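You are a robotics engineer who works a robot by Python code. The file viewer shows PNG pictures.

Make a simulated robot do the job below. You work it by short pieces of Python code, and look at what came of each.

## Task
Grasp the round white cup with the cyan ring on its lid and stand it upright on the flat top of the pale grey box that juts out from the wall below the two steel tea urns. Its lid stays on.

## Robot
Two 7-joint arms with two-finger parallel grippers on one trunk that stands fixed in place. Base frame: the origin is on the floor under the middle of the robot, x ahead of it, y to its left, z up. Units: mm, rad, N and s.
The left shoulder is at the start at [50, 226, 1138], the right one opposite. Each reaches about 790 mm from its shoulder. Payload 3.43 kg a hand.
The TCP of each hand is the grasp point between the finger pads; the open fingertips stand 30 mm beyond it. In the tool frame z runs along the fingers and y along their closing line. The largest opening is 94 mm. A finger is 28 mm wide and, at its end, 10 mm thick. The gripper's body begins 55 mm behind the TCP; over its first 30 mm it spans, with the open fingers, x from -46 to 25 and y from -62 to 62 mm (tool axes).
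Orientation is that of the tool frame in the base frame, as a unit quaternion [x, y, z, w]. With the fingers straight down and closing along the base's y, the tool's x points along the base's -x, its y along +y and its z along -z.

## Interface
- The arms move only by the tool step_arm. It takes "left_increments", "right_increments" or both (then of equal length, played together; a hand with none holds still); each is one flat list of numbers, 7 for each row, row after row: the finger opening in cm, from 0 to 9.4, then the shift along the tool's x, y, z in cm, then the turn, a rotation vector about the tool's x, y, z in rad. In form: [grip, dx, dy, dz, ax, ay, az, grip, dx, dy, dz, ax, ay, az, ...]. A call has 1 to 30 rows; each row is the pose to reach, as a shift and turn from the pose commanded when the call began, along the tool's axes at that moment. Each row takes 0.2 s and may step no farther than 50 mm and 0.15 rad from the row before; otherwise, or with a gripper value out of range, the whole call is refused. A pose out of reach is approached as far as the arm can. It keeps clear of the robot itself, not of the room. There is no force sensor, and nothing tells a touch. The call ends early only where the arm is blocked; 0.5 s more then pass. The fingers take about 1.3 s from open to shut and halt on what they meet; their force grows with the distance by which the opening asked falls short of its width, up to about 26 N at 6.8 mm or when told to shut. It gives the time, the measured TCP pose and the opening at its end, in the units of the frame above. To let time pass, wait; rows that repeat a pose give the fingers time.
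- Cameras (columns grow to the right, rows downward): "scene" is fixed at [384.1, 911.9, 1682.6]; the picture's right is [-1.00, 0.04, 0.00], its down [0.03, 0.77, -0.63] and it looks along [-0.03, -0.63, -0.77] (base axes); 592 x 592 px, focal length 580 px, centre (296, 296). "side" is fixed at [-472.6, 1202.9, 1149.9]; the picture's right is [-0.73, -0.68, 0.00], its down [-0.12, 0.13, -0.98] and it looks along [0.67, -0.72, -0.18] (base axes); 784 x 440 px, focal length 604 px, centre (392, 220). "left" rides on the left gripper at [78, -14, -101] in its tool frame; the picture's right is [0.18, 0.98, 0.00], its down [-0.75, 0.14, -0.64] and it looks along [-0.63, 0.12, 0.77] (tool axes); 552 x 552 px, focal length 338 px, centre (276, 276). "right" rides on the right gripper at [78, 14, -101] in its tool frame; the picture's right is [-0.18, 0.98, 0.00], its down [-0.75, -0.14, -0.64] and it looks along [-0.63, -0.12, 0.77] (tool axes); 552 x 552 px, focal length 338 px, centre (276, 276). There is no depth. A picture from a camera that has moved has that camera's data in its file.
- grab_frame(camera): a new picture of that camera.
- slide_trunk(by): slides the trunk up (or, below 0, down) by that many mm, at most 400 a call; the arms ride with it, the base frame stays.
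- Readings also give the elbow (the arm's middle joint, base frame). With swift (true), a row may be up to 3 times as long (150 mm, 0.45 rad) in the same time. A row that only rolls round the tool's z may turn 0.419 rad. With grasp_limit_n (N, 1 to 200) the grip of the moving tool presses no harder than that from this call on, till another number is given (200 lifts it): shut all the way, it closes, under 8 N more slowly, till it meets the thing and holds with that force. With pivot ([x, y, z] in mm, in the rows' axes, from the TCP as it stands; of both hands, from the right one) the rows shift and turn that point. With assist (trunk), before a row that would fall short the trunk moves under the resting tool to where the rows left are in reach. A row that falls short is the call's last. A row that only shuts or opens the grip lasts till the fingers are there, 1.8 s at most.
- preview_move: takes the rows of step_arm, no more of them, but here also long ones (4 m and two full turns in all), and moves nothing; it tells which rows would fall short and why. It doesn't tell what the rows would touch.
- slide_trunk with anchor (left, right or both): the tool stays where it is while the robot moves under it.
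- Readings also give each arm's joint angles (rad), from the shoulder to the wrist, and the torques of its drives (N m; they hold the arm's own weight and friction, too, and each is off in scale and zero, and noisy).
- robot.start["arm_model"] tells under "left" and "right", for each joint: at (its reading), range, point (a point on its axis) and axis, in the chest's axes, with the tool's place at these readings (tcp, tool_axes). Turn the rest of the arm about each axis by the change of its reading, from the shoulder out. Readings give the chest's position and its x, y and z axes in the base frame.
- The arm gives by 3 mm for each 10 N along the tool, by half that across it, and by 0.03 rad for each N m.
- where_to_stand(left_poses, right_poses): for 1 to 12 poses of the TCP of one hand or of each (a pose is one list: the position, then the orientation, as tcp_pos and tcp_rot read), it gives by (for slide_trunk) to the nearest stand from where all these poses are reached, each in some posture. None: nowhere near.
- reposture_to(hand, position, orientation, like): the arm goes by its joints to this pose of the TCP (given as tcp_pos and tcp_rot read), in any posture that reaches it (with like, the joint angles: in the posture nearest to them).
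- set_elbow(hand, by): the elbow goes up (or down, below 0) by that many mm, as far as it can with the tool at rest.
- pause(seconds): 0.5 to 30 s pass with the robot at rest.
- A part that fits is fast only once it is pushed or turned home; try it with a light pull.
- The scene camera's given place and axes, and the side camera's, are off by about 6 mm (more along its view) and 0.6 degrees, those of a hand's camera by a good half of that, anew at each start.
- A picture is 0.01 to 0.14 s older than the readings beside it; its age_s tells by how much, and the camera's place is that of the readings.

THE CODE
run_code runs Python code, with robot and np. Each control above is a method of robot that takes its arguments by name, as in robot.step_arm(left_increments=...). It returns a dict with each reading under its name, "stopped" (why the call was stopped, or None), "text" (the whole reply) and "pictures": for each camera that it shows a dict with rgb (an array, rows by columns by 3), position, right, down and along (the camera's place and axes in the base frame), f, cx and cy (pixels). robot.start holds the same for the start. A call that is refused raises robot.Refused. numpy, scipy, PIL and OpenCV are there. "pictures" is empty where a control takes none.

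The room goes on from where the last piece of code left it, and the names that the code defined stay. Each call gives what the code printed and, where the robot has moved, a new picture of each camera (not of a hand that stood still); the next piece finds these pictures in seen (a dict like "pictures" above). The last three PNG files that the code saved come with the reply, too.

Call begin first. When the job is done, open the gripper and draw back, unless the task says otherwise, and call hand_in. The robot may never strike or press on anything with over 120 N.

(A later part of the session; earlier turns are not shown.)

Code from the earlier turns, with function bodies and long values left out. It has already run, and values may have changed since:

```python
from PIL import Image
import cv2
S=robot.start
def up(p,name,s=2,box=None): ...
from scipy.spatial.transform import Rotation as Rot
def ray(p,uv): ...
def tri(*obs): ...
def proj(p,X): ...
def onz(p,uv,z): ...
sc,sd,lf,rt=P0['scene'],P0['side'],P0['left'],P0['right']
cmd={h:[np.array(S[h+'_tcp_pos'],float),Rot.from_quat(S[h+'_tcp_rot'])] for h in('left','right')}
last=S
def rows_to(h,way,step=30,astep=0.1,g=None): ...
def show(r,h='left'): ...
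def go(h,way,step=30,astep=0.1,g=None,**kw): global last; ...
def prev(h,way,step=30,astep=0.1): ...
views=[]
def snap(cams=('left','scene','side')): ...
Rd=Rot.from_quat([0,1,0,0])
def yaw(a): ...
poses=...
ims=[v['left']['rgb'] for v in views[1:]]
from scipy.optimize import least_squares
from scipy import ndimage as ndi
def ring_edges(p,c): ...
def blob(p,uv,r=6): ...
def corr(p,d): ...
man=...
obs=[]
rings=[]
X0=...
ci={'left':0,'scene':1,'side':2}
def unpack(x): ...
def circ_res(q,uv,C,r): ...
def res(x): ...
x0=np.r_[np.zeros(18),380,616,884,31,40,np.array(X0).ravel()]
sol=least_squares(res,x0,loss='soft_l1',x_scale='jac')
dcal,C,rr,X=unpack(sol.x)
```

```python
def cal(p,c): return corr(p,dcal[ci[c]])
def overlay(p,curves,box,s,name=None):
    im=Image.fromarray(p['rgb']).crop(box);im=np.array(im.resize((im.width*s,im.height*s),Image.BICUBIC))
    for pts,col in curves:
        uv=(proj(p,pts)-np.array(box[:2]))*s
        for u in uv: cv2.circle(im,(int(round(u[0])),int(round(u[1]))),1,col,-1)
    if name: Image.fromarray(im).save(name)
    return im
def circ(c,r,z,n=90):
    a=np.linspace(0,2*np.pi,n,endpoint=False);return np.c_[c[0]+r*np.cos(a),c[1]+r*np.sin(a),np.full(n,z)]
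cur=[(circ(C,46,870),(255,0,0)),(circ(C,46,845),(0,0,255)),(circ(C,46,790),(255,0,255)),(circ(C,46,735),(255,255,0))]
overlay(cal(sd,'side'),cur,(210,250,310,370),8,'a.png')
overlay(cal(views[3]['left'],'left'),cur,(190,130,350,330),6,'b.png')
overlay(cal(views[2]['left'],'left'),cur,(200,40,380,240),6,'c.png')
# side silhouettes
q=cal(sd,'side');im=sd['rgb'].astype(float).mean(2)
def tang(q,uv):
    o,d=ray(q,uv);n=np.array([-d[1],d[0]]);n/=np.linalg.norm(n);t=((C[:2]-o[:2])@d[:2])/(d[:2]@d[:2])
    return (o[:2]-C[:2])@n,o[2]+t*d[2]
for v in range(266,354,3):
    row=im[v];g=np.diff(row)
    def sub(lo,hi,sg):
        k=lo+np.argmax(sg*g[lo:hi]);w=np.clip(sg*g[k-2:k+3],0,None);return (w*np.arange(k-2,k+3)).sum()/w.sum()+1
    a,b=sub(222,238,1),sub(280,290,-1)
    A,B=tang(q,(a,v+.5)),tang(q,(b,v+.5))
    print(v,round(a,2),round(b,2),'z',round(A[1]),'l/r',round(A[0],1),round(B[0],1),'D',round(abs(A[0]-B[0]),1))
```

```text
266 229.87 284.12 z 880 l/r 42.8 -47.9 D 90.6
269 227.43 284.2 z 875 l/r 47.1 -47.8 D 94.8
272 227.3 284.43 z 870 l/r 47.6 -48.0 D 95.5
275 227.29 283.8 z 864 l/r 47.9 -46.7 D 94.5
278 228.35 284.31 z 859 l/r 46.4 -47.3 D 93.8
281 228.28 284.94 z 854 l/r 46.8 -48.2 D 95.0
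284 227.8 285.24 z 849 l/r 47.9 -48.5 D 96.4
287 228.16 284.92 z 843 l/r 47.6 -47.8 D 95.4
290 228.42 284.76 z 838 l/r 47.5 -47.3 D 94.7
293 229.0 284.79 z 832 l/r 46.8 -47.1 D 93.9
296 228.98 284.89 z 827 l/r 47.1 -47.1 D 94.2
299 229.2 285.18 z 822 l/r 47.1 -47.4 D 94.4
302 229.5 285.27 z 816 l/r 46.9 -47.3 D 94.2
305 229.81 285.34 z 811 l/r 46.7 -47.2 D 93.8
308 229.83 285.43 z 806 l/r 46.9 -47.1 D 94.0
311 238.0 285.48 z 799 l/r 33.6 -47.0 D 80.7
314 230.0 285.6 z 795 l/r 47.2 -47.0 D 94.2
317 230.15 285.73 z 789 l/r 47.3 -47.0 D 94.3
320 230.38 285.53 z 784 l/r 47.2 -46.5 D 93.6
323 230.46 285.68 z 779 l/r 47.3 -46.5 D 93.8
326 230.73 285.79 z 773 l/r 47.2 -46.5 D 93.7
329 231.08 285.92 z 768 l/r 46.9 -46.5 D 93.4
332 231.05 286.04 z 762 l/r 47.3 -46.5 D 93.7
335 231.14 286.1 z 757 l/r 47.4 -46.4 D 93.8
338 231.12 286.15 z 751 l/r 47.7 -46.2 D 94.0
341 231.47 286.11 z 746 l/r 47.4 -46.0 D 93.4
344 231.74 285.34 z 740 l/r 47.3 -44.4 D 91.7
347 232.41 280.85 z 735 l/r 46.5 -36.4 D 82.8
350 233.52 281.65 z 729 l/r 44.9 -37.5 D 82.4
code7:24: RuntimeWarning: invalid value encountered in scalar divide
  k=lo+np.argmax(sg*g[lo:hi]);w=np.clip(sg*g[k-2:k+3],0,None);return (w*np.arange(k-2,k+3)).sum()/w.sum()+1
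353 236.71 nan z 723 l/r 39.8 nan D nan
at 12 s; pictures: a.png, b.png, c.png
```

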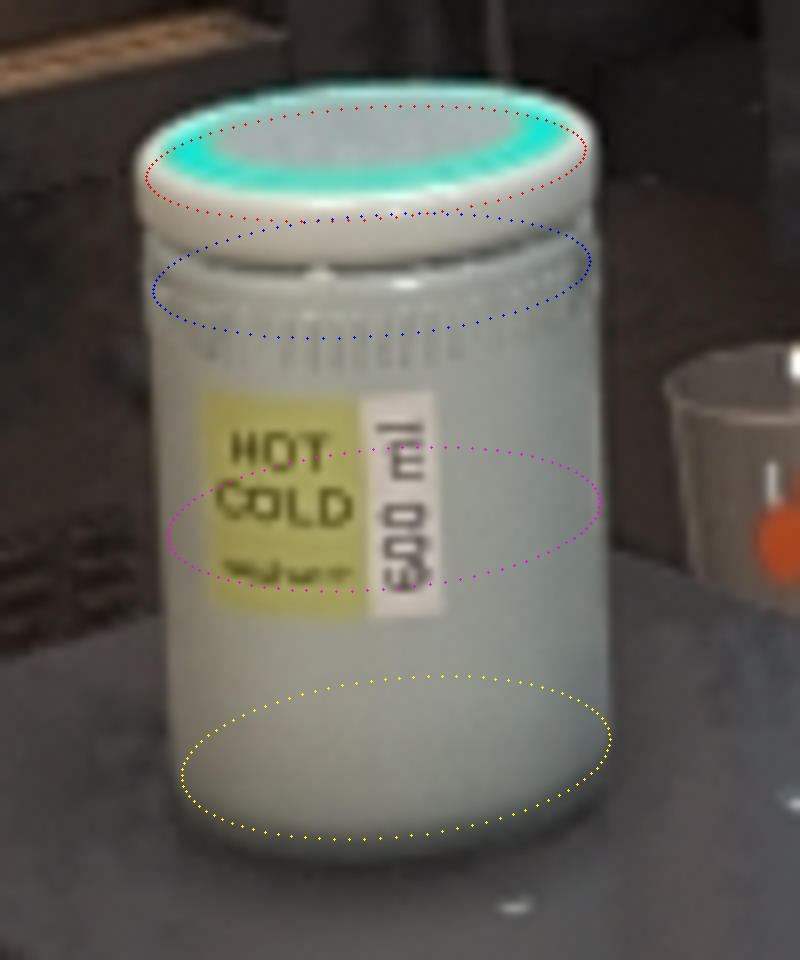

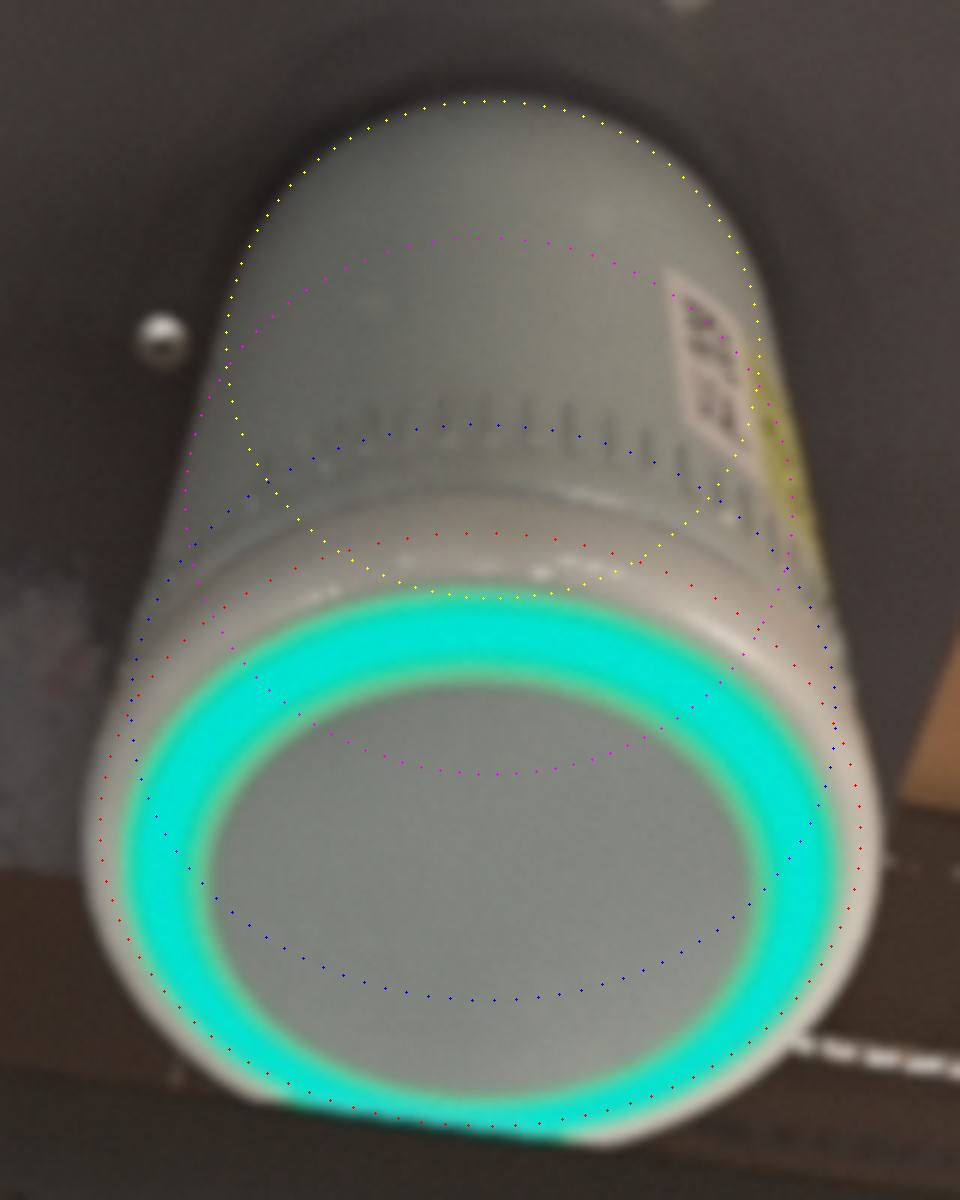

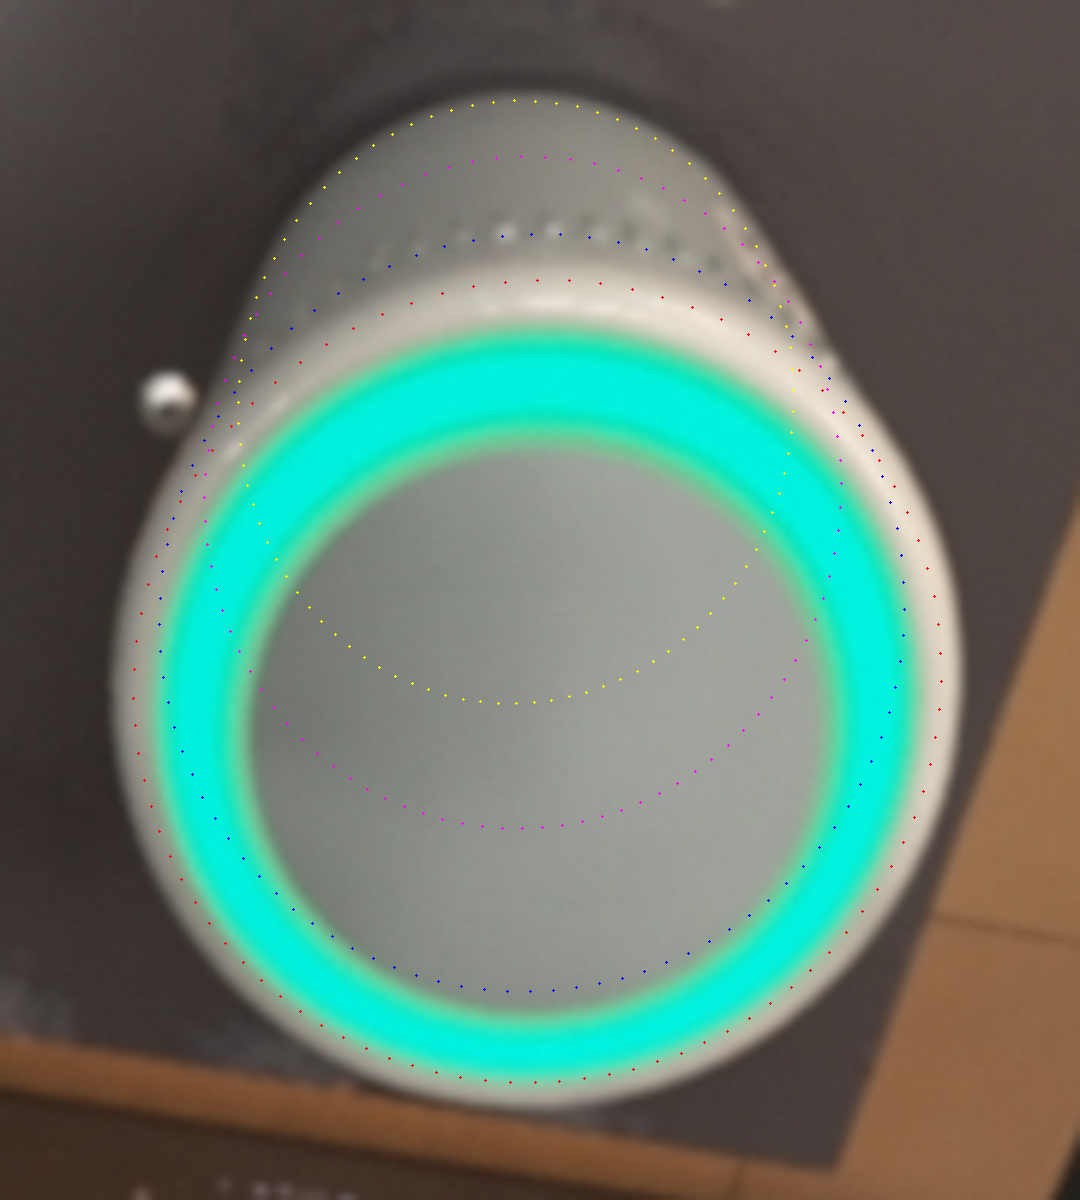

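```python
scc,sdc=cal(sc,'scene'),cal(sd,'side')
def ony(p,uv,y):
    o,d=ray(p,uv);return np.round(o+d*(y-o[1])/d[1],1)
for y in(-220,-260,-300):
    print(y,'urn1 L/R',ony(scc,(114,27),y),ony(scc,(199,25),y),'urn2',ony(scc,(221,24),y),ony(scc,(305,22),y),'side',ony(sdc,(452,120),y))
print('ctrl box',tri((scc,(278.5,76)),(sdc,(539,173))))
print('panel',tri((scc,(97,146)),(cal(views[1]['side'],'side'),(378,166.5))))
print('cabinet corner',tri((scc,(80,280)),(sdc,(304,206))),tri((scc,(109.5,148)),(sdc,(395,185))))
AM=S['arm_model']
def fk(h,q,chest=np.array([0,0,1138.5])):
    m=AM[h];pts=np.array(m['point'],float);ax=np.array(m['axis'],float)
    R=np.eye(3);t=np.zeros(3);P=[]
    for i in range(7):
        P.append(R@pts[i]+t+chest)
        Ri=Rot.from_rotvec(ax[i]/np.linalg.norm(ax[i])*(q[i]-m['at'][i])).as_matrix()
        t=R@(pts[i]-Ri@pts[i])+t;R=R@Ri
    return R@np.array(m['tcp'])+t+chest,Rot.from_matrix(R@np.array(m['tool_axes']).T),np.array(P)
p,R,Pj=fk('left',last['left_joint angles'],np.array(last['chest position']));print(p,R.as_quat(),Pj)
def side(az,pitch=0):
    a=np.radians(az);z=np.array([np.cos(a),np.sin(a),0]);x=np.array([0,0,1.]);y=np.cross(z,x)
    return Rot.from_matrix(np.c_[x,y,z])*Rot.from_rotvec([0,-np.radians(pitch),0])
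print(side(50,10).as_matrix())
def ik(h,p,R,q0,chest=np.array([0,0,1138.5]),w=0.3):
    rg=np.array(AM[h]['range'])
    def f(q):
        a,B,_=fk(h,q,chest);return np.r_[a-p,200*(B.inv()*R).as_rotvec(),w*(q-q0)]
    s=least_squares(f,np.clip(q0,rg[:,0]+.06,rg[:,1]-.06),bounds=(rg[:,0]+.05,rg[:,1]-.05),max_nfev=60)
    return s.x,np.linalg.norm(s.fun[:6])
rng=np.random.default_rng(0);rg=np.array(AM['left']['range'])
for name,p,R in[('pick50',(378,619,800),side(50)),('pick70',(378,619,800),side(70)),('place',(590,-130,840),side(-35))]:
    print(name)
    for k in range(7):
        q0=rng.uniform(rg[:,0],rg[:,1])*0.6
        q,e=ik('left',np.array(p,float),R,q0,np.array([0,0,1080.]))
        if e<1: print('  ',q,fk('left',q,np.array([0,0,1080.]))[2][3])
```

```text
-220 urn1 L/R [ 686.7 -220.  1129.3] [ 520.7 -220.  1130.6] urn2 [ 477.3 -220.  1131.9] [ 311.5 -220.  1133.2] side [ 590.7 -220.  1102.9]
-260 urn1 L/R [ 697.2 -260.  1109.7] [ 525.3 -260.  1111. ] urn2 [ 480.5 -260.  1112.3] [ 308.8 -260.  1113.6] side [ 620.6 -260.  1101.7]
-300 urn1 L/R [ 707.7 -300.  1090. ] [ 530.  -300.  1091.3] urn2 [ 483.6 -300.  1092.7] [ 306.1 -300.  1094.1] side [ 650.5 -300.  1100.4]
ctrl box (array([ 363.7, -325.3,  956.3]), [0.1, 0.1])
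panel (array([732.8, -56.3, 971.9]), [1.1, 1.1])
cabinet corner (array([736.9, 221.4, 890.2]), [4.0, 4.0]) (array([ 734.4, -131.1,  910.5]), [0.8, 0.8])
[300.418 560.506 998.491] [-0.258  0.966  0.002  0.   ] [[  50.     161.3   1134.5  ]
 [  50.     225.7   1134.5  ]
 [  33.611  309.397 1166.756]
 [  14.679  509.421 1239.133]
 [ 105.587  538.38  1227.4  ]
 [ 300.537  559.773 1188.489]
 [ 300.48   559.969 1133.49 ]]
[[ 0.112  0.766  0.633]
 [ 0.133 -0.643  0.754]
 [ 0.985  0.    -0.174]]
pick50
   [-0.282  0.382  0.501  1.69   2.104  0.464  1.494] [-10.517 347.784 807.785]
   [ 0.933 -0.159  1.902  1.69  -2.204  0.906 -1.932] [289.46  196.281 894.276]
   [-0.118  0.154  0.715  1.69  -0.794 -0.23  -2.164] [ 29.865 285.269 782.13 ]
   [-0.395  0.609  0.326  1.69   2.119  0.684  1.736] [-26.901 404.546 845.998]
   [-0.363  0.537  0.38   1.69  -1.036 -0.615 -1.474] [-23.954 387.254 832.834]
   [-0.287  0.392  0.494  1.69  -1.039 -0.473 -1.636] [-11.65  350.334 809.199]
   [-0.225  0.292  0.579  1.69  -1.002 -0.371 -1.788] [  2.201 323.64  795.754]
pick70
   [ 0.365  1.28  -1.088  1.625 -0.362 -1.609 -0.912] [ 95.812 511.528 985.978]
   [ 0.134  1.226 -0.781  1.625 -0.449 -1.572 -0.997] [ 79.513 506.769 967.012]
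   [ 0.513 -0.251  1.274  1.625  2.755 -0.018 -0.176] [201.763 168.535 822.309]
   [ 0.274  1.264 -0.972  1.625 -0.392 -1.597 -0.942] [ 89.999 510.191 979.491]
   [ 0.285 -0.146  0.986  1.625  1.616  0.251  1.197] [145.735 198.027 792.307]
   [ 0.501 -0.248  1.26   1.626 -2.812 -0.018 -0.88 ] [199.003 169.534 820.486]
   [ 0.88  -0.277  1.724  1.625  1.443 -0.376  0.799] [277.386 161.504 887.955]
place
   [ 0.574 -0.08  -0.836  1.201 -0.801 -0.211 -1.981] [225.144 186.357 834.077]
   [ 0.556 -0.098 -0.8    1.201  2.393  0.193  1.068] [220.583 181.573 831.693]
   [ 0.6   -0.058 -0.884  1.201 -0.855 -0.237 -1.875] [231.202 192.364 837.606]
   [ 0.383 -0.351 -0.376  1.2    0.727 -0.187  2.262] [172.969 114.084 824.783]
   [ 0.642 -0.027 -0.961  1.201 -0.908 -0.279 -1.741] [240.671 200.973 843.924]
   [ 0.522 -0.133 -0.731  1.201 -0.6   -0.162 -2.297] [212.148 172.078 827.935]
at 12 s; pictures: none, as the robot has not moved
```

```python
print('plastic cup',tri((scc,(56,321)),(sdc,(308,297))))
print('nozzle',tri((scc,(47,305)),(sdc,(270,208))))
ch=np.array(last['chest position']);qn=np.array(last['left_joint angles'])
pT=np.array([400,470,1000.]);RT=side(25)
for q0 in([-0.1,0.8,0.1,2,-1,-0.6,-1.5],[0,1.1,0,2,-0.5,-0.9,-1.5],[-0.1,0.8,0.1,2,2.1,0.6,1.6]):
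    q,e=ik('left',pT,RT,np.array(q0),ch);print(q,e,fk('left',q,ch)[2][3])
    for t in np.linspace(0,1,7):
        a,B,Pj=fk('left',qn+(q-qn)*t,ch);print('    ',a.round(),B.as_matrix()[:,2],Pj[3].round())
prev('left',[((380,480,1020),yaw(-40)*Rd),((380,480,1020),yaw(-110)*Rd),(pT,RT)],step=100,astep=0.3)
```

```text
plastic cup (array([909.9,  74.6, 572.6]), [2.1, 2.1])
nozzle (array([785.4, 284.8, 891. ]), [3.0, 3.0])
[-0.694  0.876  0.47   2.316 -0.49  -0.757 -1.733] 0.001146779897370596 [-56.298 464.833 978.908]
     [300. 561. 998.] [-0.001  0.004 -1.   ] [  15.  509. 1239.]
     [357. 541. 946.] [ 0.102  0.205 -0.973] [  51.  524. 1196.]
     [409. 507. 912.] [ 0.33   0.29  -0.898] [  69.  529. 1143.]
     [445. 471. 903.] [ 0.584  0.296 -0.756] [  65.  526. 1087.]
     [458. 450. 919.] [ 0.787  0.299 -0.54 ] [  40.  514. 1037.]
     [443. 453. 955.] [ 0.896  0.349 -0.274] [ -2. 493. 999.]
     [ 400.  470. 1000.] [0.906 0.423 0.   ] [-56. 465. 979.]
[-0.703  0.887  0.471  2.316 -0.496 -0.763 -1.716] 0.0009130952985212012 [-55.944 466.924 981.924]
     [300. 561. 998.] [-0.001  0.004 -1.   ] [  15.  509. 1239.]
     [357. 542. 946.] [ 0.1    0.208 -0.973] [  51.  524. 1196.]
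     [408. 509. 912.] [ 0.327  0.297 -0.897] [  69.  529. 1144.]
     [444. 473. 903.] [ 0.58   0.304 -0.756] [  65.  526. 1089.]
     [457. 452. 919.] [ 0.784  0.307 -0.54 ] [  40.  515. 1039.]
     [442. 454. 954.] [ 0.894  0.353 -0.274] [  -2.  495. 1002.]
     [ 400.  470. 1000.] [0.906 0.423 0.   ] [-56. 467. 982.]
[-0.69   0.87   0.469  2.316  2.655  0.755  1.401] 0.0011684497873574481 [-56.483 463.78  977.428]
     [300. 561. 998.] [-0.001  0.004 -1.   ] [  15.  509. 1239.]
     [392. 447. 958.] [ 0.283 -0.292 -0.914] [  51.  524. 1196.]
     [444. 345. 959.] [ 0.511 -0.562 -0.65 ] [  69.  529. 1142.]
     [471. 295. 990.] [ 0.72  -0.628 -0.296] [  65.  526. 1086.]
     [ 480.  312. 1021.] [ 0.904 -0.427 -0.007] [  40.  514. 1036.]
     [ 462.  381. 1025.] [ 0.995 -0.028  0.095] [ -2. 493. 998.]
     [ 400.  470. 1000.] [0.906 0.423 0.   ] [-56. 464. 977.]
every row is in reach
at 12 s; pictures: scene, side
```

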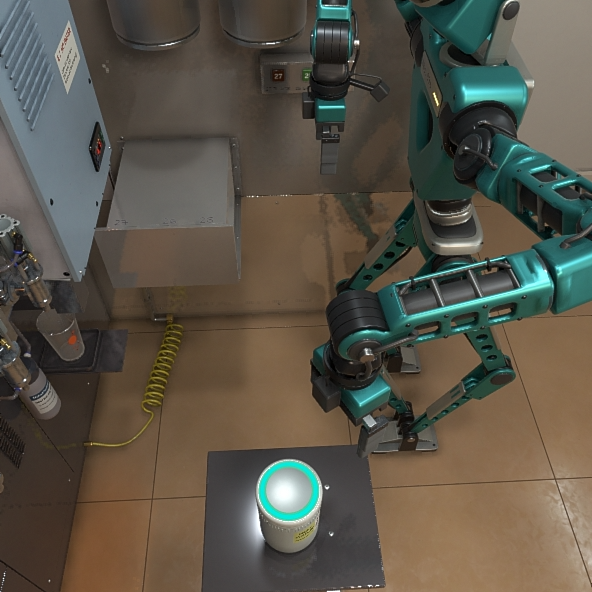

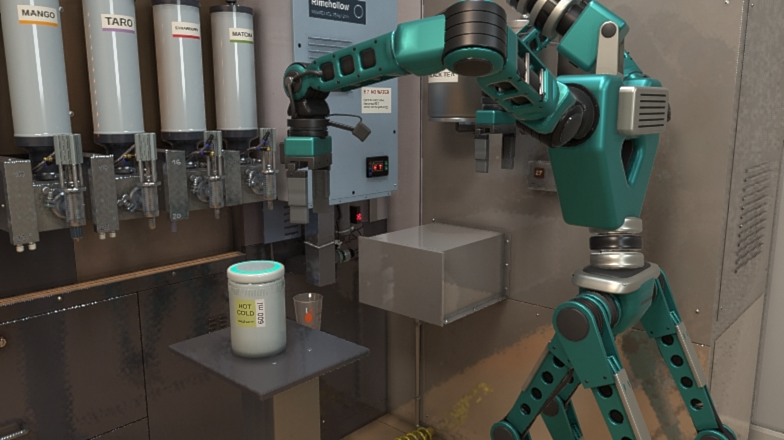

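```python
go('left',[((360,430,1050),yaw(-20)*Rd)],astep=0.12)
ch=np.array(last['chest position']);qn=np.array(last['left_joint angles'])
pT=np.array([450,400,1030.]);RT=side(10)
q,e=ik('left',pT,RT,np.array([-0.5,0.8,0.4,2.2,-0.6,-0.7,-1.6]),ch);print(q,e)
for t in np.linspace(0,1,7):
    a,B,Pj=fk('left',qn+(q-qn)*t,ch);print('    ',a.round(),B.as_matrix()[:,2],Pj[3].round())
def sync(r,h='left'):
    global last
    last=r;cmd[h]=[np.array(r[h+'_tcp_pos'],float),Rot.from_quat(r[h+'_tcp_rot'])];show(r,h)
r=robot.reposture_to(hand='left',position=pT.tolist(),orientation=RT.as_quat().tolist(),like=q.tolist())
sync(r);print(r['text'][:300])
if np.linalg.norm(cmd['left'][0]-pT)<5: cmd['left']=[pT,RT]
```

```text
t 14.6 stopped None left [360.6, 430.6, 1050.1] [0.177, 0.984, -0.001, 0.001] gap 93.9 
  q [-0.087, 1.869, 0.197, 1.88, 1.887, -1.578, 0.0] elbow [78.2, 515.3, 1232.4] tau [6.0, 13.56, 6.86, -1.35, -0.15, -0.23, -0.05] chest [-0.9, -0.8, 1139.8]
[-0.518  1.094  0.302  2.306 -0.375 -0.698 -1.707] 0.0010253337840548272
     [ 359.  430. 1049.] [-0.    -0.001 -1.   ] [  77.  514. 1231.]
     [ 394.  455. 1008.] [ 0.208  0.161 -0.965] [  77.  524. 1191.]
     [427. 467. 984.] [ 0.435  0.272 -0.858] [  72.  528. 1152.]
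     [452. 466. 979.] [ 0.65   0.323 -0.688] [  61.  528. 1113.]
     [466. 453. 988.] [ 0.824  0.317 -0.47 ] [  45.  522. 1076.]
     [ 465.  430. 1007.] [ 0.937  0.263 -0.23 ] [  24.  512. 1043.]
     [ 450.  400. 1030.] [0.985 0.174 0.   ] [  -1.  497. 1014.]
t 18.0 stopped None left [450.7, 399.8, 1031.0] [0.706, 0.06, 0.703, -0.061] gap 93.9 
  q [-0.534, 1.107, 0.312, 2.313, -0.372, -0.703, -1.696] elbow [-1.6, 500.3, 1016.6] tau [3.94, 11.12, 6.54, 2.41, -0.85, -0.04, -0.02] chest [0.7, -0.3, 1139.8]
time_s: 18.0
left_tcp_pos: [450.7, 399.8, 1031.0]
left_tcp_rot: [0.706, 0.06, 0.703, -0.061]
left_finger_gap: 93.9
left_joint angles: [-0.534, 1.107, 0.312, 2.313, -0.372, -0.703, -1.696]
left_joint torques: [3.94, 11.12, 6.54, 2.41, -0.85, -0.04, -0.02]
left_elbow: [-1.6, 500.3, 1016.6]
right_tcp_p
at 18 s; pictures: scene, left, side
```

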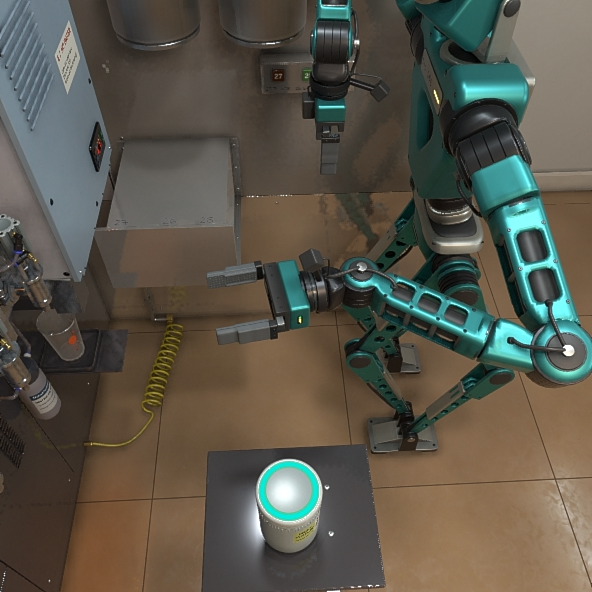

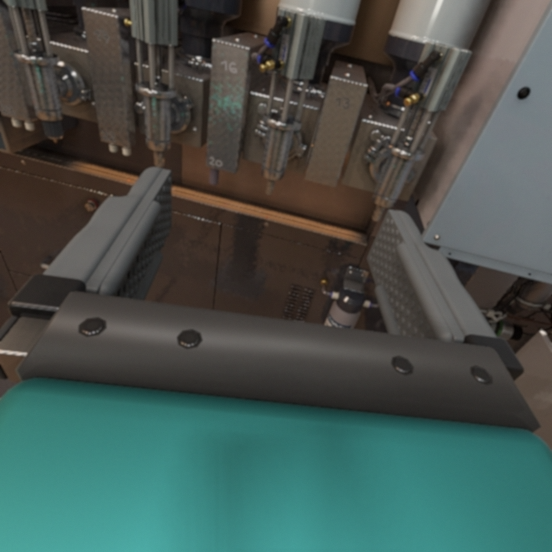

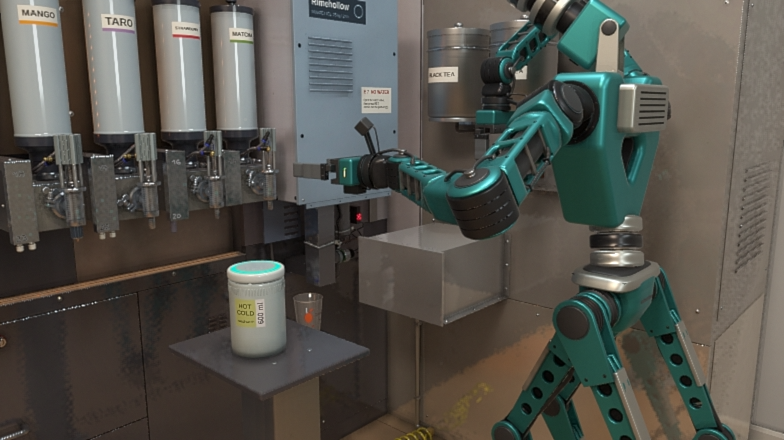

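```python
snap()
sync(last,'right');cmd['right'][1]=Rd
go('right',[(cmd['right'][0]+np.array([-10,-10,45]),None)],step=20)
if last['right_elbow'][1]>-250: go('right',[(cmd['right'][0]+np.array([-10,-10,45]),None)],step=20)
go('left',[((510,230,940),side(-30))],step=25,astep=0.08);snap()
```

```text
t 18.0 stopped None right [282.5, 30.3, 1037.9] [-0.001, 1.0, -0.001, -0.001] gap 94.1 
  q [2.499, 0.038, -2.037, 2.0, -0.719, 0.986, -1.686] elbow [239.6, -219.0, 1374.9] tau [8.06, 5.01, 3.53, -3.48, 0.06, 0.07, 0.09] chest [0.7, -0.3, 1139.8]
t 19.0 stopped None right [271.0, 20.6, 1083.7] [-0.001, 1.0, -0.001, 0.0] gap 94.1 
  q [2.559, 0.129, -1.955, 2.0, -0.661, 1.114, -1.702] elbow [223.6, -247.4, 1389.6] tau [7.54, 4.48, 3.39, -4.06, 0.1, 0.21, 0.02] chest [0.8, -0.1, 1139.7]
t 20.1 stopped None right [261.7, 11.1, 1127.5] [-0.001, 1.0, -0.001, -0.001] gap 94.1 
  q [2.623, 0.201, -1.895, 1.969, -0.588, 1.241, -1.733] elbow [205.6, -267.0, 1397.4] tau [6.88, 3.95, 3.68, -4.48, 0.15, 0.19, 0.17] chest [0.6, 0.1, 1137.5]
t 22.5 stopped None left [511.2, 229.6, 939.6] [0.683, -0.182, 0.683, 0.183] gap 93.9 
  q [0.094, 0.927, -0.414, 1.95, -0.572, -0.026, -1.691] elbow [86.4, 463.0, 953.8] tau [6.24, 9.68, 6.61, 3.72, 0.0, -0.05, -0.02] chest [0.5, 0.0, 1137.5]
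at 23 s; pictures: scene, right, left, side
```

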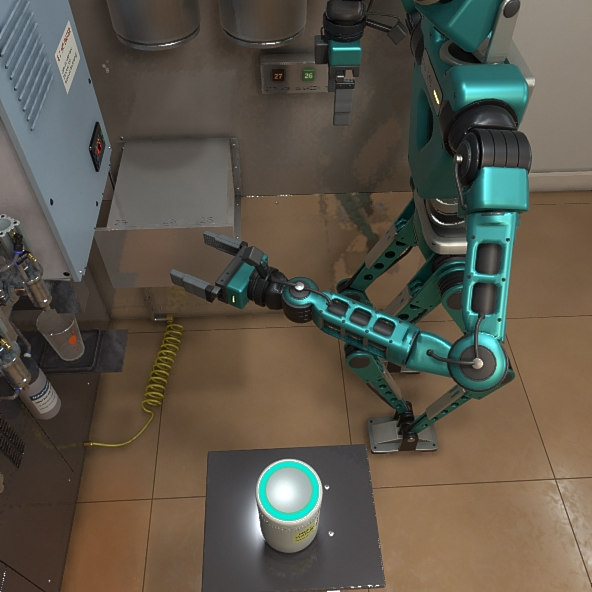

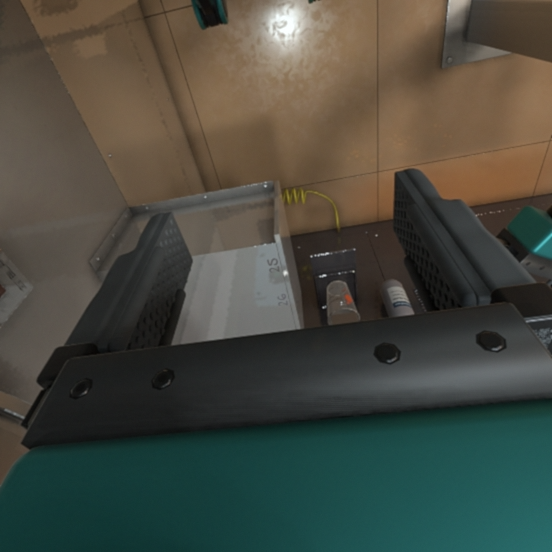

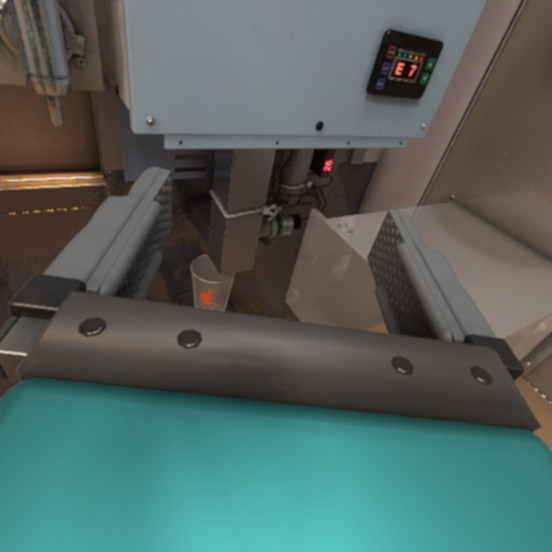

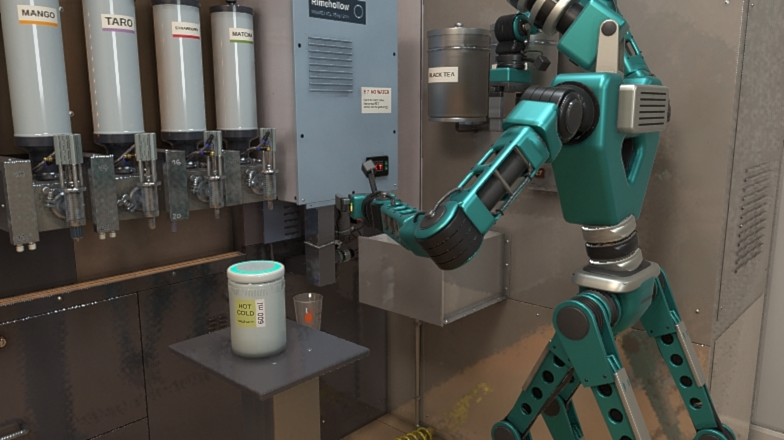

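```python
n0=len(views)-1
for p,R in[((500,130,890),side(-50)),((520,40,880),side(-55)),((600,30,900),side(-50,10)),((590,-130,880),side(-50))]:
    go('left',[(p,R)],step=25,astep=0.08);snap()
ims=[v['left']['rgb'] for v in views[n0+1:]]
Image.fromarray(np.vstack([np.hstack(ims[:2]),np.hstack(ims[2:4])])).resize((1656,1656),Image.BICUBIC).save('a.png')
print(n0,len(views))
```

```text
t 24.0 stopped None left [499.3, 129.2, 888.9] [0.641, -0.296, 0.643, 0.298] gap 93.9 
  q [0.267, 0.757, -0.646, 1.751, -0.595, 0.288, -1.792] elbow [126.5, 425.2, 920.9] tau [7.75, 6.75, 6.03, 4.11, 0.43, 0.06, -0.02] chest [0.5, 0.0, 1137.0]
t 25.3 stopped None left [519.9, 40.4, 878.6] [0.627, -0.325, 0.629, 0.324] gap 93.9 
  q [0.459, 0.567, -0.848, 1.604, -0.688, 0.25, -1.752] elbow [180.1, 375.2, 905.1] tau [9.54, 3.14, 5.63, 4.4, 0.34, 0.03, -0.01] chest [0.4, 0.2, 1137.0]
t 26.6 stopped None left [600.7, 30.3, 899.3] [0.696, -0.322, 0.583, 0.269] gap 93.9 
  q [0.976, 0.572, -1.337, 1.424, -0.641, 0.035, -1.412] elbow [271.0, 374.2, 992.6] tau [13.13, 2.17, 7.47, 2.56, 0.07, -0.44, -0.02] chest [0.4, 0.0, 1137.0]
t 28.4 stopped None left [589.1, -130.6, 879.5] [0.642, -0.296, 0.641, 0.298] gap 93.9 
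  q [0.653, -0.016, -0.862, 1.073, -0.916, 0.131, -1.754] elbow [246.5, 204.5, 906.5] tau [11.98, -4.7, 4.49, 4.75, 0.04, -0.03, -0.07] chest [0.5, 0.2, 1137.0]
8 13
at 28 s; pictures: scene, left, side, a.png
```

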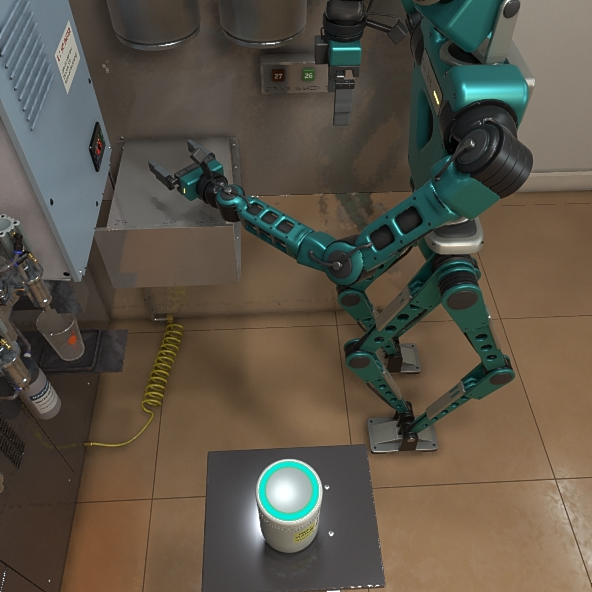

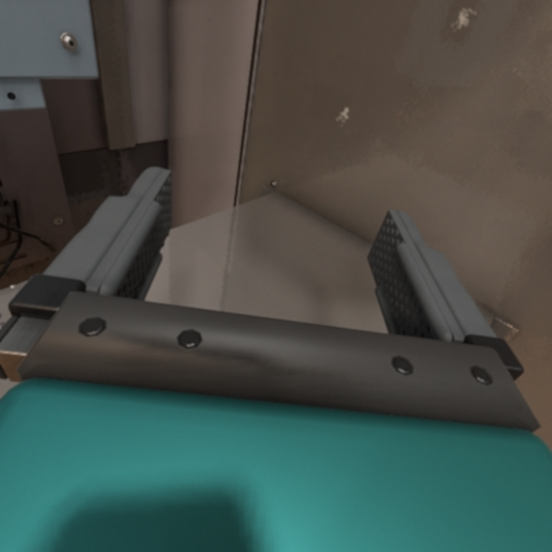

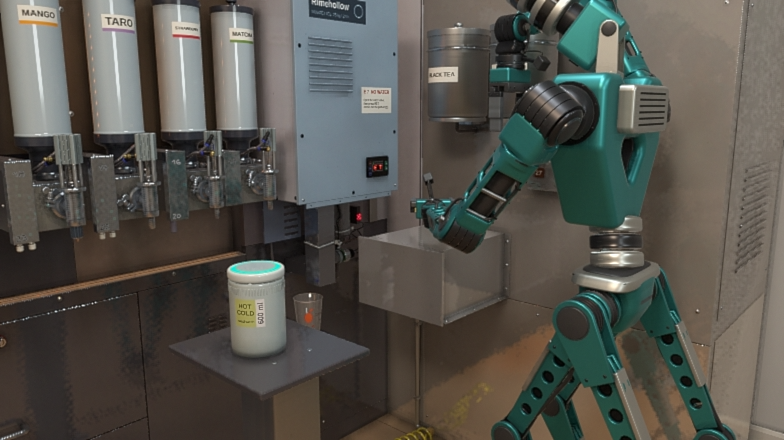

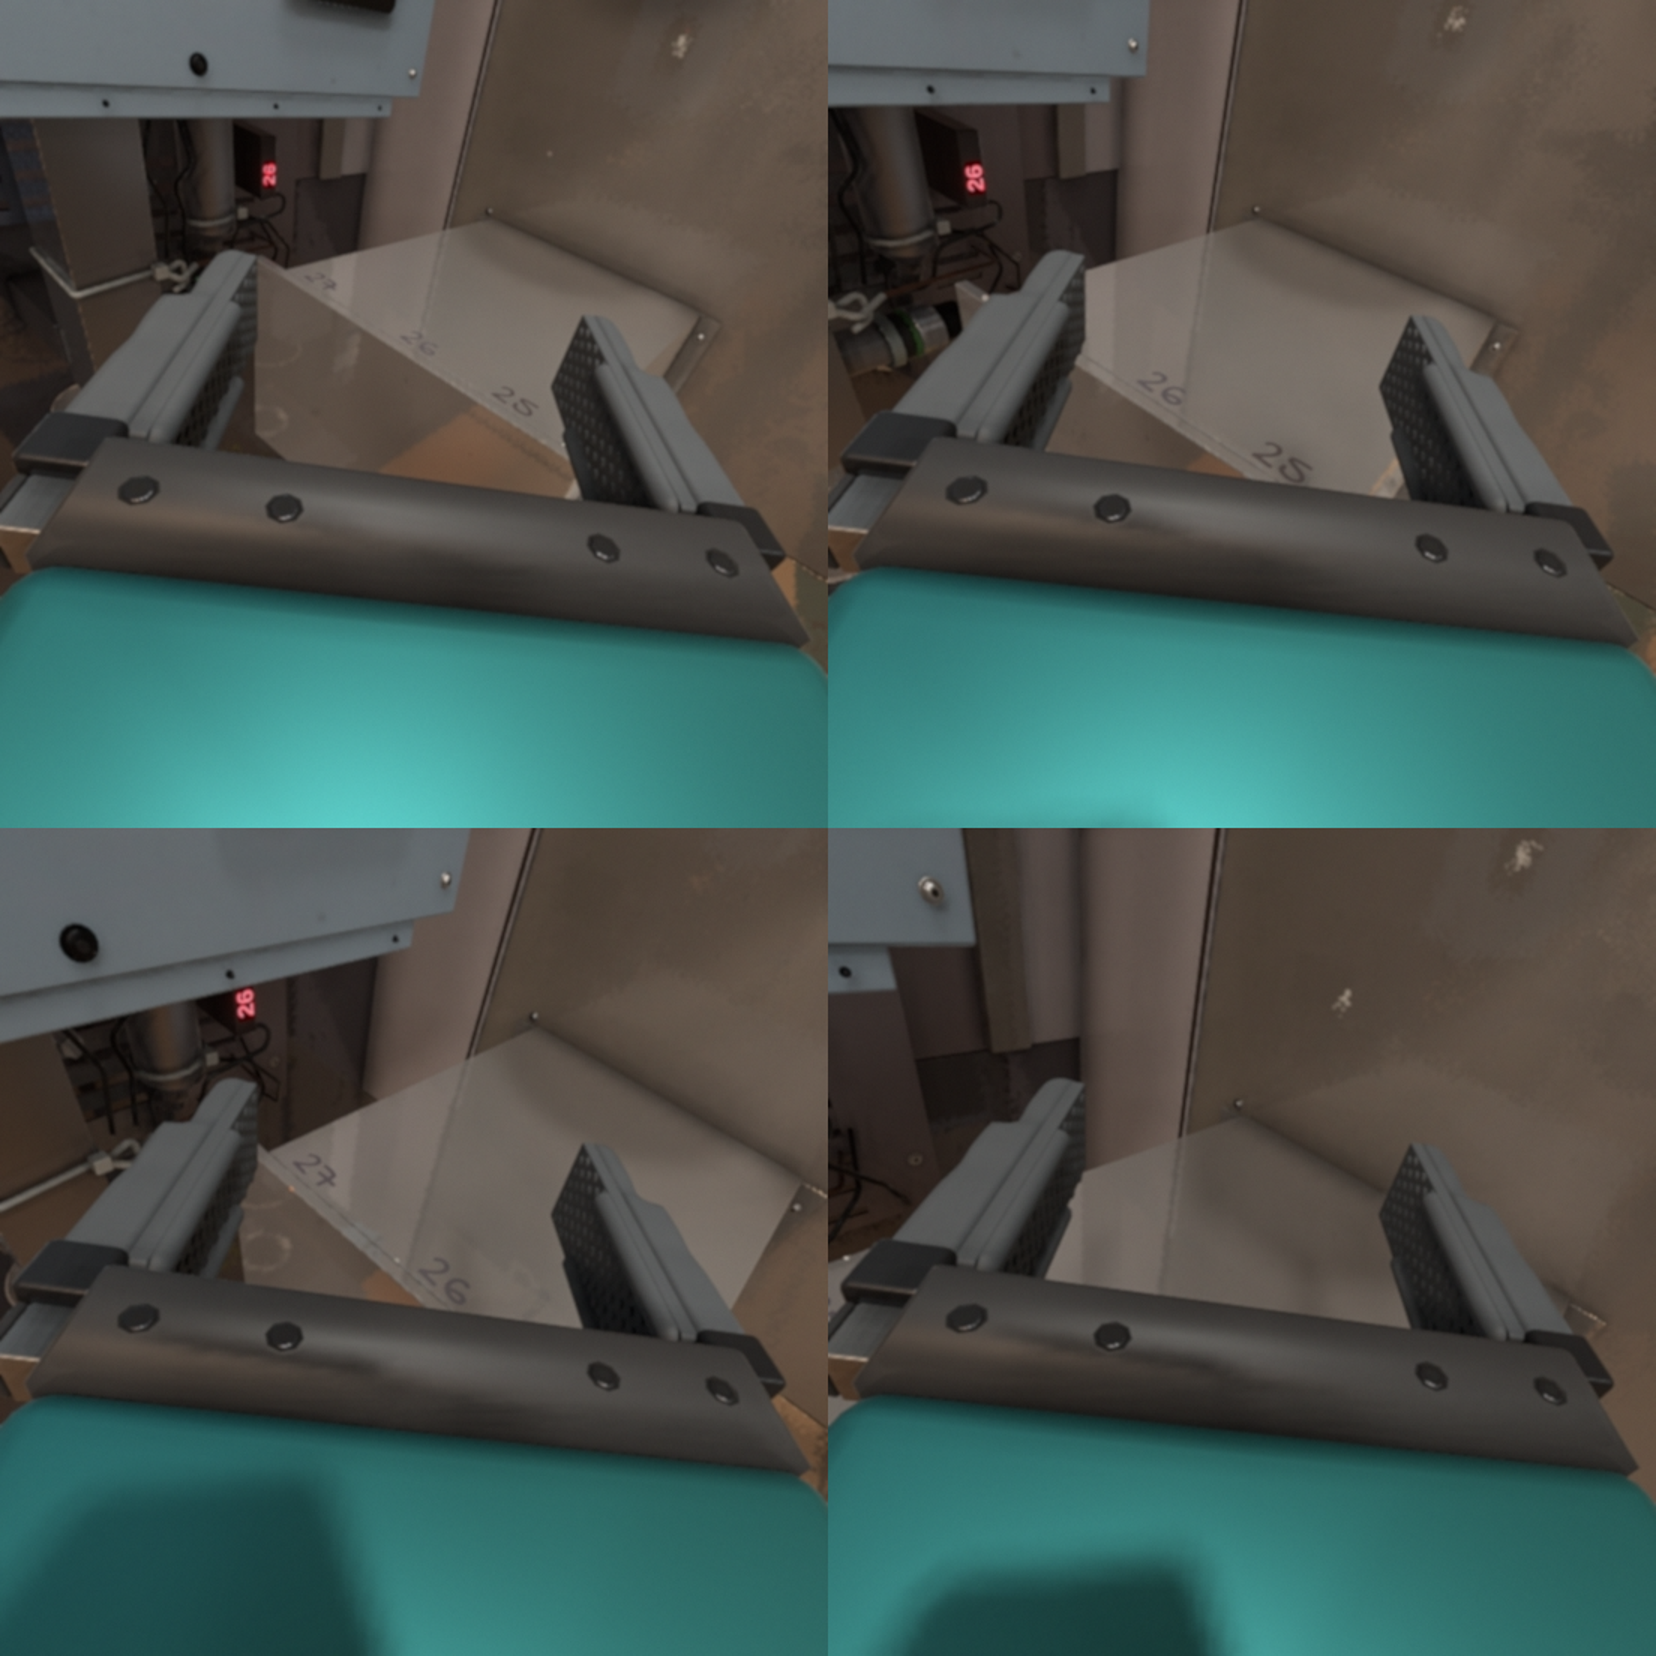

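```python
go('left',[((520,80,900),side(-45)),((470,290,900),side(-5))],step=30,astep=0.08)
AZ=40
def u(az): return np.array([np.cos(np.radians(az)),np.sin(np.radians(az)),0])
def at(d,z,az=None,lat=0):
    az=AZ if az is None else az
    p=np.array([C[0],C[1],z])-d*u(az)+lat*u(az-90);return p   # lat along tool y
go('left',[((330,420,890),side(30)),(at(170,860),side(AZ))],step=25,astep=0.08);snap()
go('left',[(at(160,810),side(AZ))],step=20);snap()
print(len(views))
```

```text
t 32.2 stopped None left [469.2, 288.9, 900.6] [0.706, -0.031, 0.706, 0.031] gap 93.9 
  q [-0.255, 0.747, -0.202, 2.065, -0.929, -0.379, -1.58] elbow [10.0, 428.0, 915.3] tau [4.55, 7.41, 5.01, 4.21, -0.52, -0.21, -0.08] chest [0.1, 0.7, 1138.9]
t 35.4 stopped None left [247.1, 509.7, 860.6] [0.665, 0.242, 0.663, -0.242] gap 93.9 
  q [-0.974, 0.384, 0.394, 2.126, -1.429, -0.653, -1.051] elbow [-172.9, 346.1, 965.4] tau [-2.65, 4.43, 4.72, 4.15, -0.75, -0.84, -0.1] chest [0.0, 0.7, 1138.9]
t 36.4 stopped None left [255.3, 517.2, 810.1] [0.665, 0.242, 0.664, -0.242] gap 93.9 
  q [-0.869, 0.412, 0.297, 1.925, -1.588, -0.698, -0.887] elbow [-147.2, 352.5, 945.0] tau [-2.92, 6.36, 4.91, 4.19, -0.64, -0.83, -0.08] chest [0.0, 0.7, 1139.1]
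15
at 36 s; pictures: scene, left, side
```

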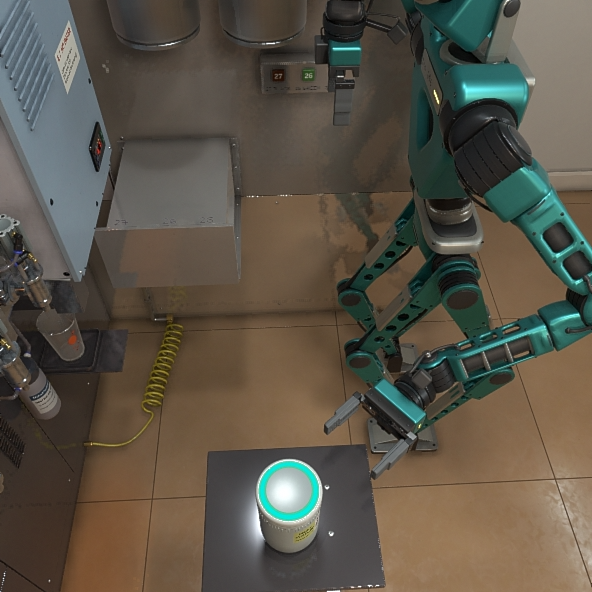

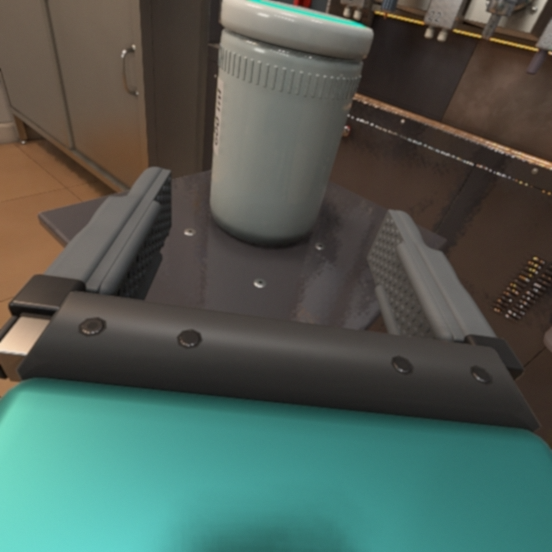

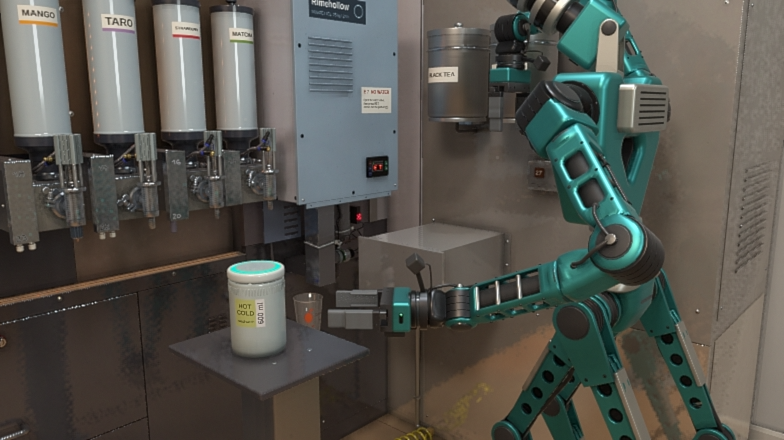

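```python
go('left',[(at(120,810),side(AZ))],step=15);snap()
go('left',[(at(90,810),side(AZ))],step=15);snap()
up(views[14]['left'],'a.png',4,(130,0,430,310))
up(views[16]['left'],'b.png',4,(120,0,440,340))
for i in range(8,17):
    print(i,[np.round(proj(cal(views[i]['left'],'left'),Xk),0).tolist() for Xk in X[:3]] if i>12 else '')
```

```text
t 37.5 stopped None left [286.7, 543.0, 810.3] [0.666, 0.242, 0.663, -0.242] gap 93.9 
  q [-0.763, 0.463, 0.318, 1.847, -1.511, -0.641, -0.934] elbow [-119.8, 364.8, 932.2] tau [-1.08, 8.07, 5.3, 3.79, -0.61, -0.8, -0.07] chest [-0.1, 0.7, 1139.0]
t 38.2 stopped None left [310.3, 561.3, 811.1] [0.666, 0.242, 0.663, -0.242] gap 93.9 
  q [-0.682, 0.504, 0.321, 1.777, -1.466, -0.606, -0.958] elbow [-101.0, 379.0, 924.8] tau [-0.17, 9.31, 5.69, 4.07, -0.64, -0.77, -0.08] chest [0.0, 0.7, 1139.0]
8 
9 
10 
11 
12 
13 [[248.0, 329.0], [188.0, 280.0], [303.0, 290.0]]
14 [[259.0, 293.0], [189.0, 240.0], [319.0, 255.0]]
15 [[254.0, 339.0], [175.0, 273.0], [323.0, 287.0]]
16 [[252.0, 379.0], [165.0, 300.0], [328.0, 314.0]]
at 38 s; pictures: scene, left, side, a.png, b.png
```

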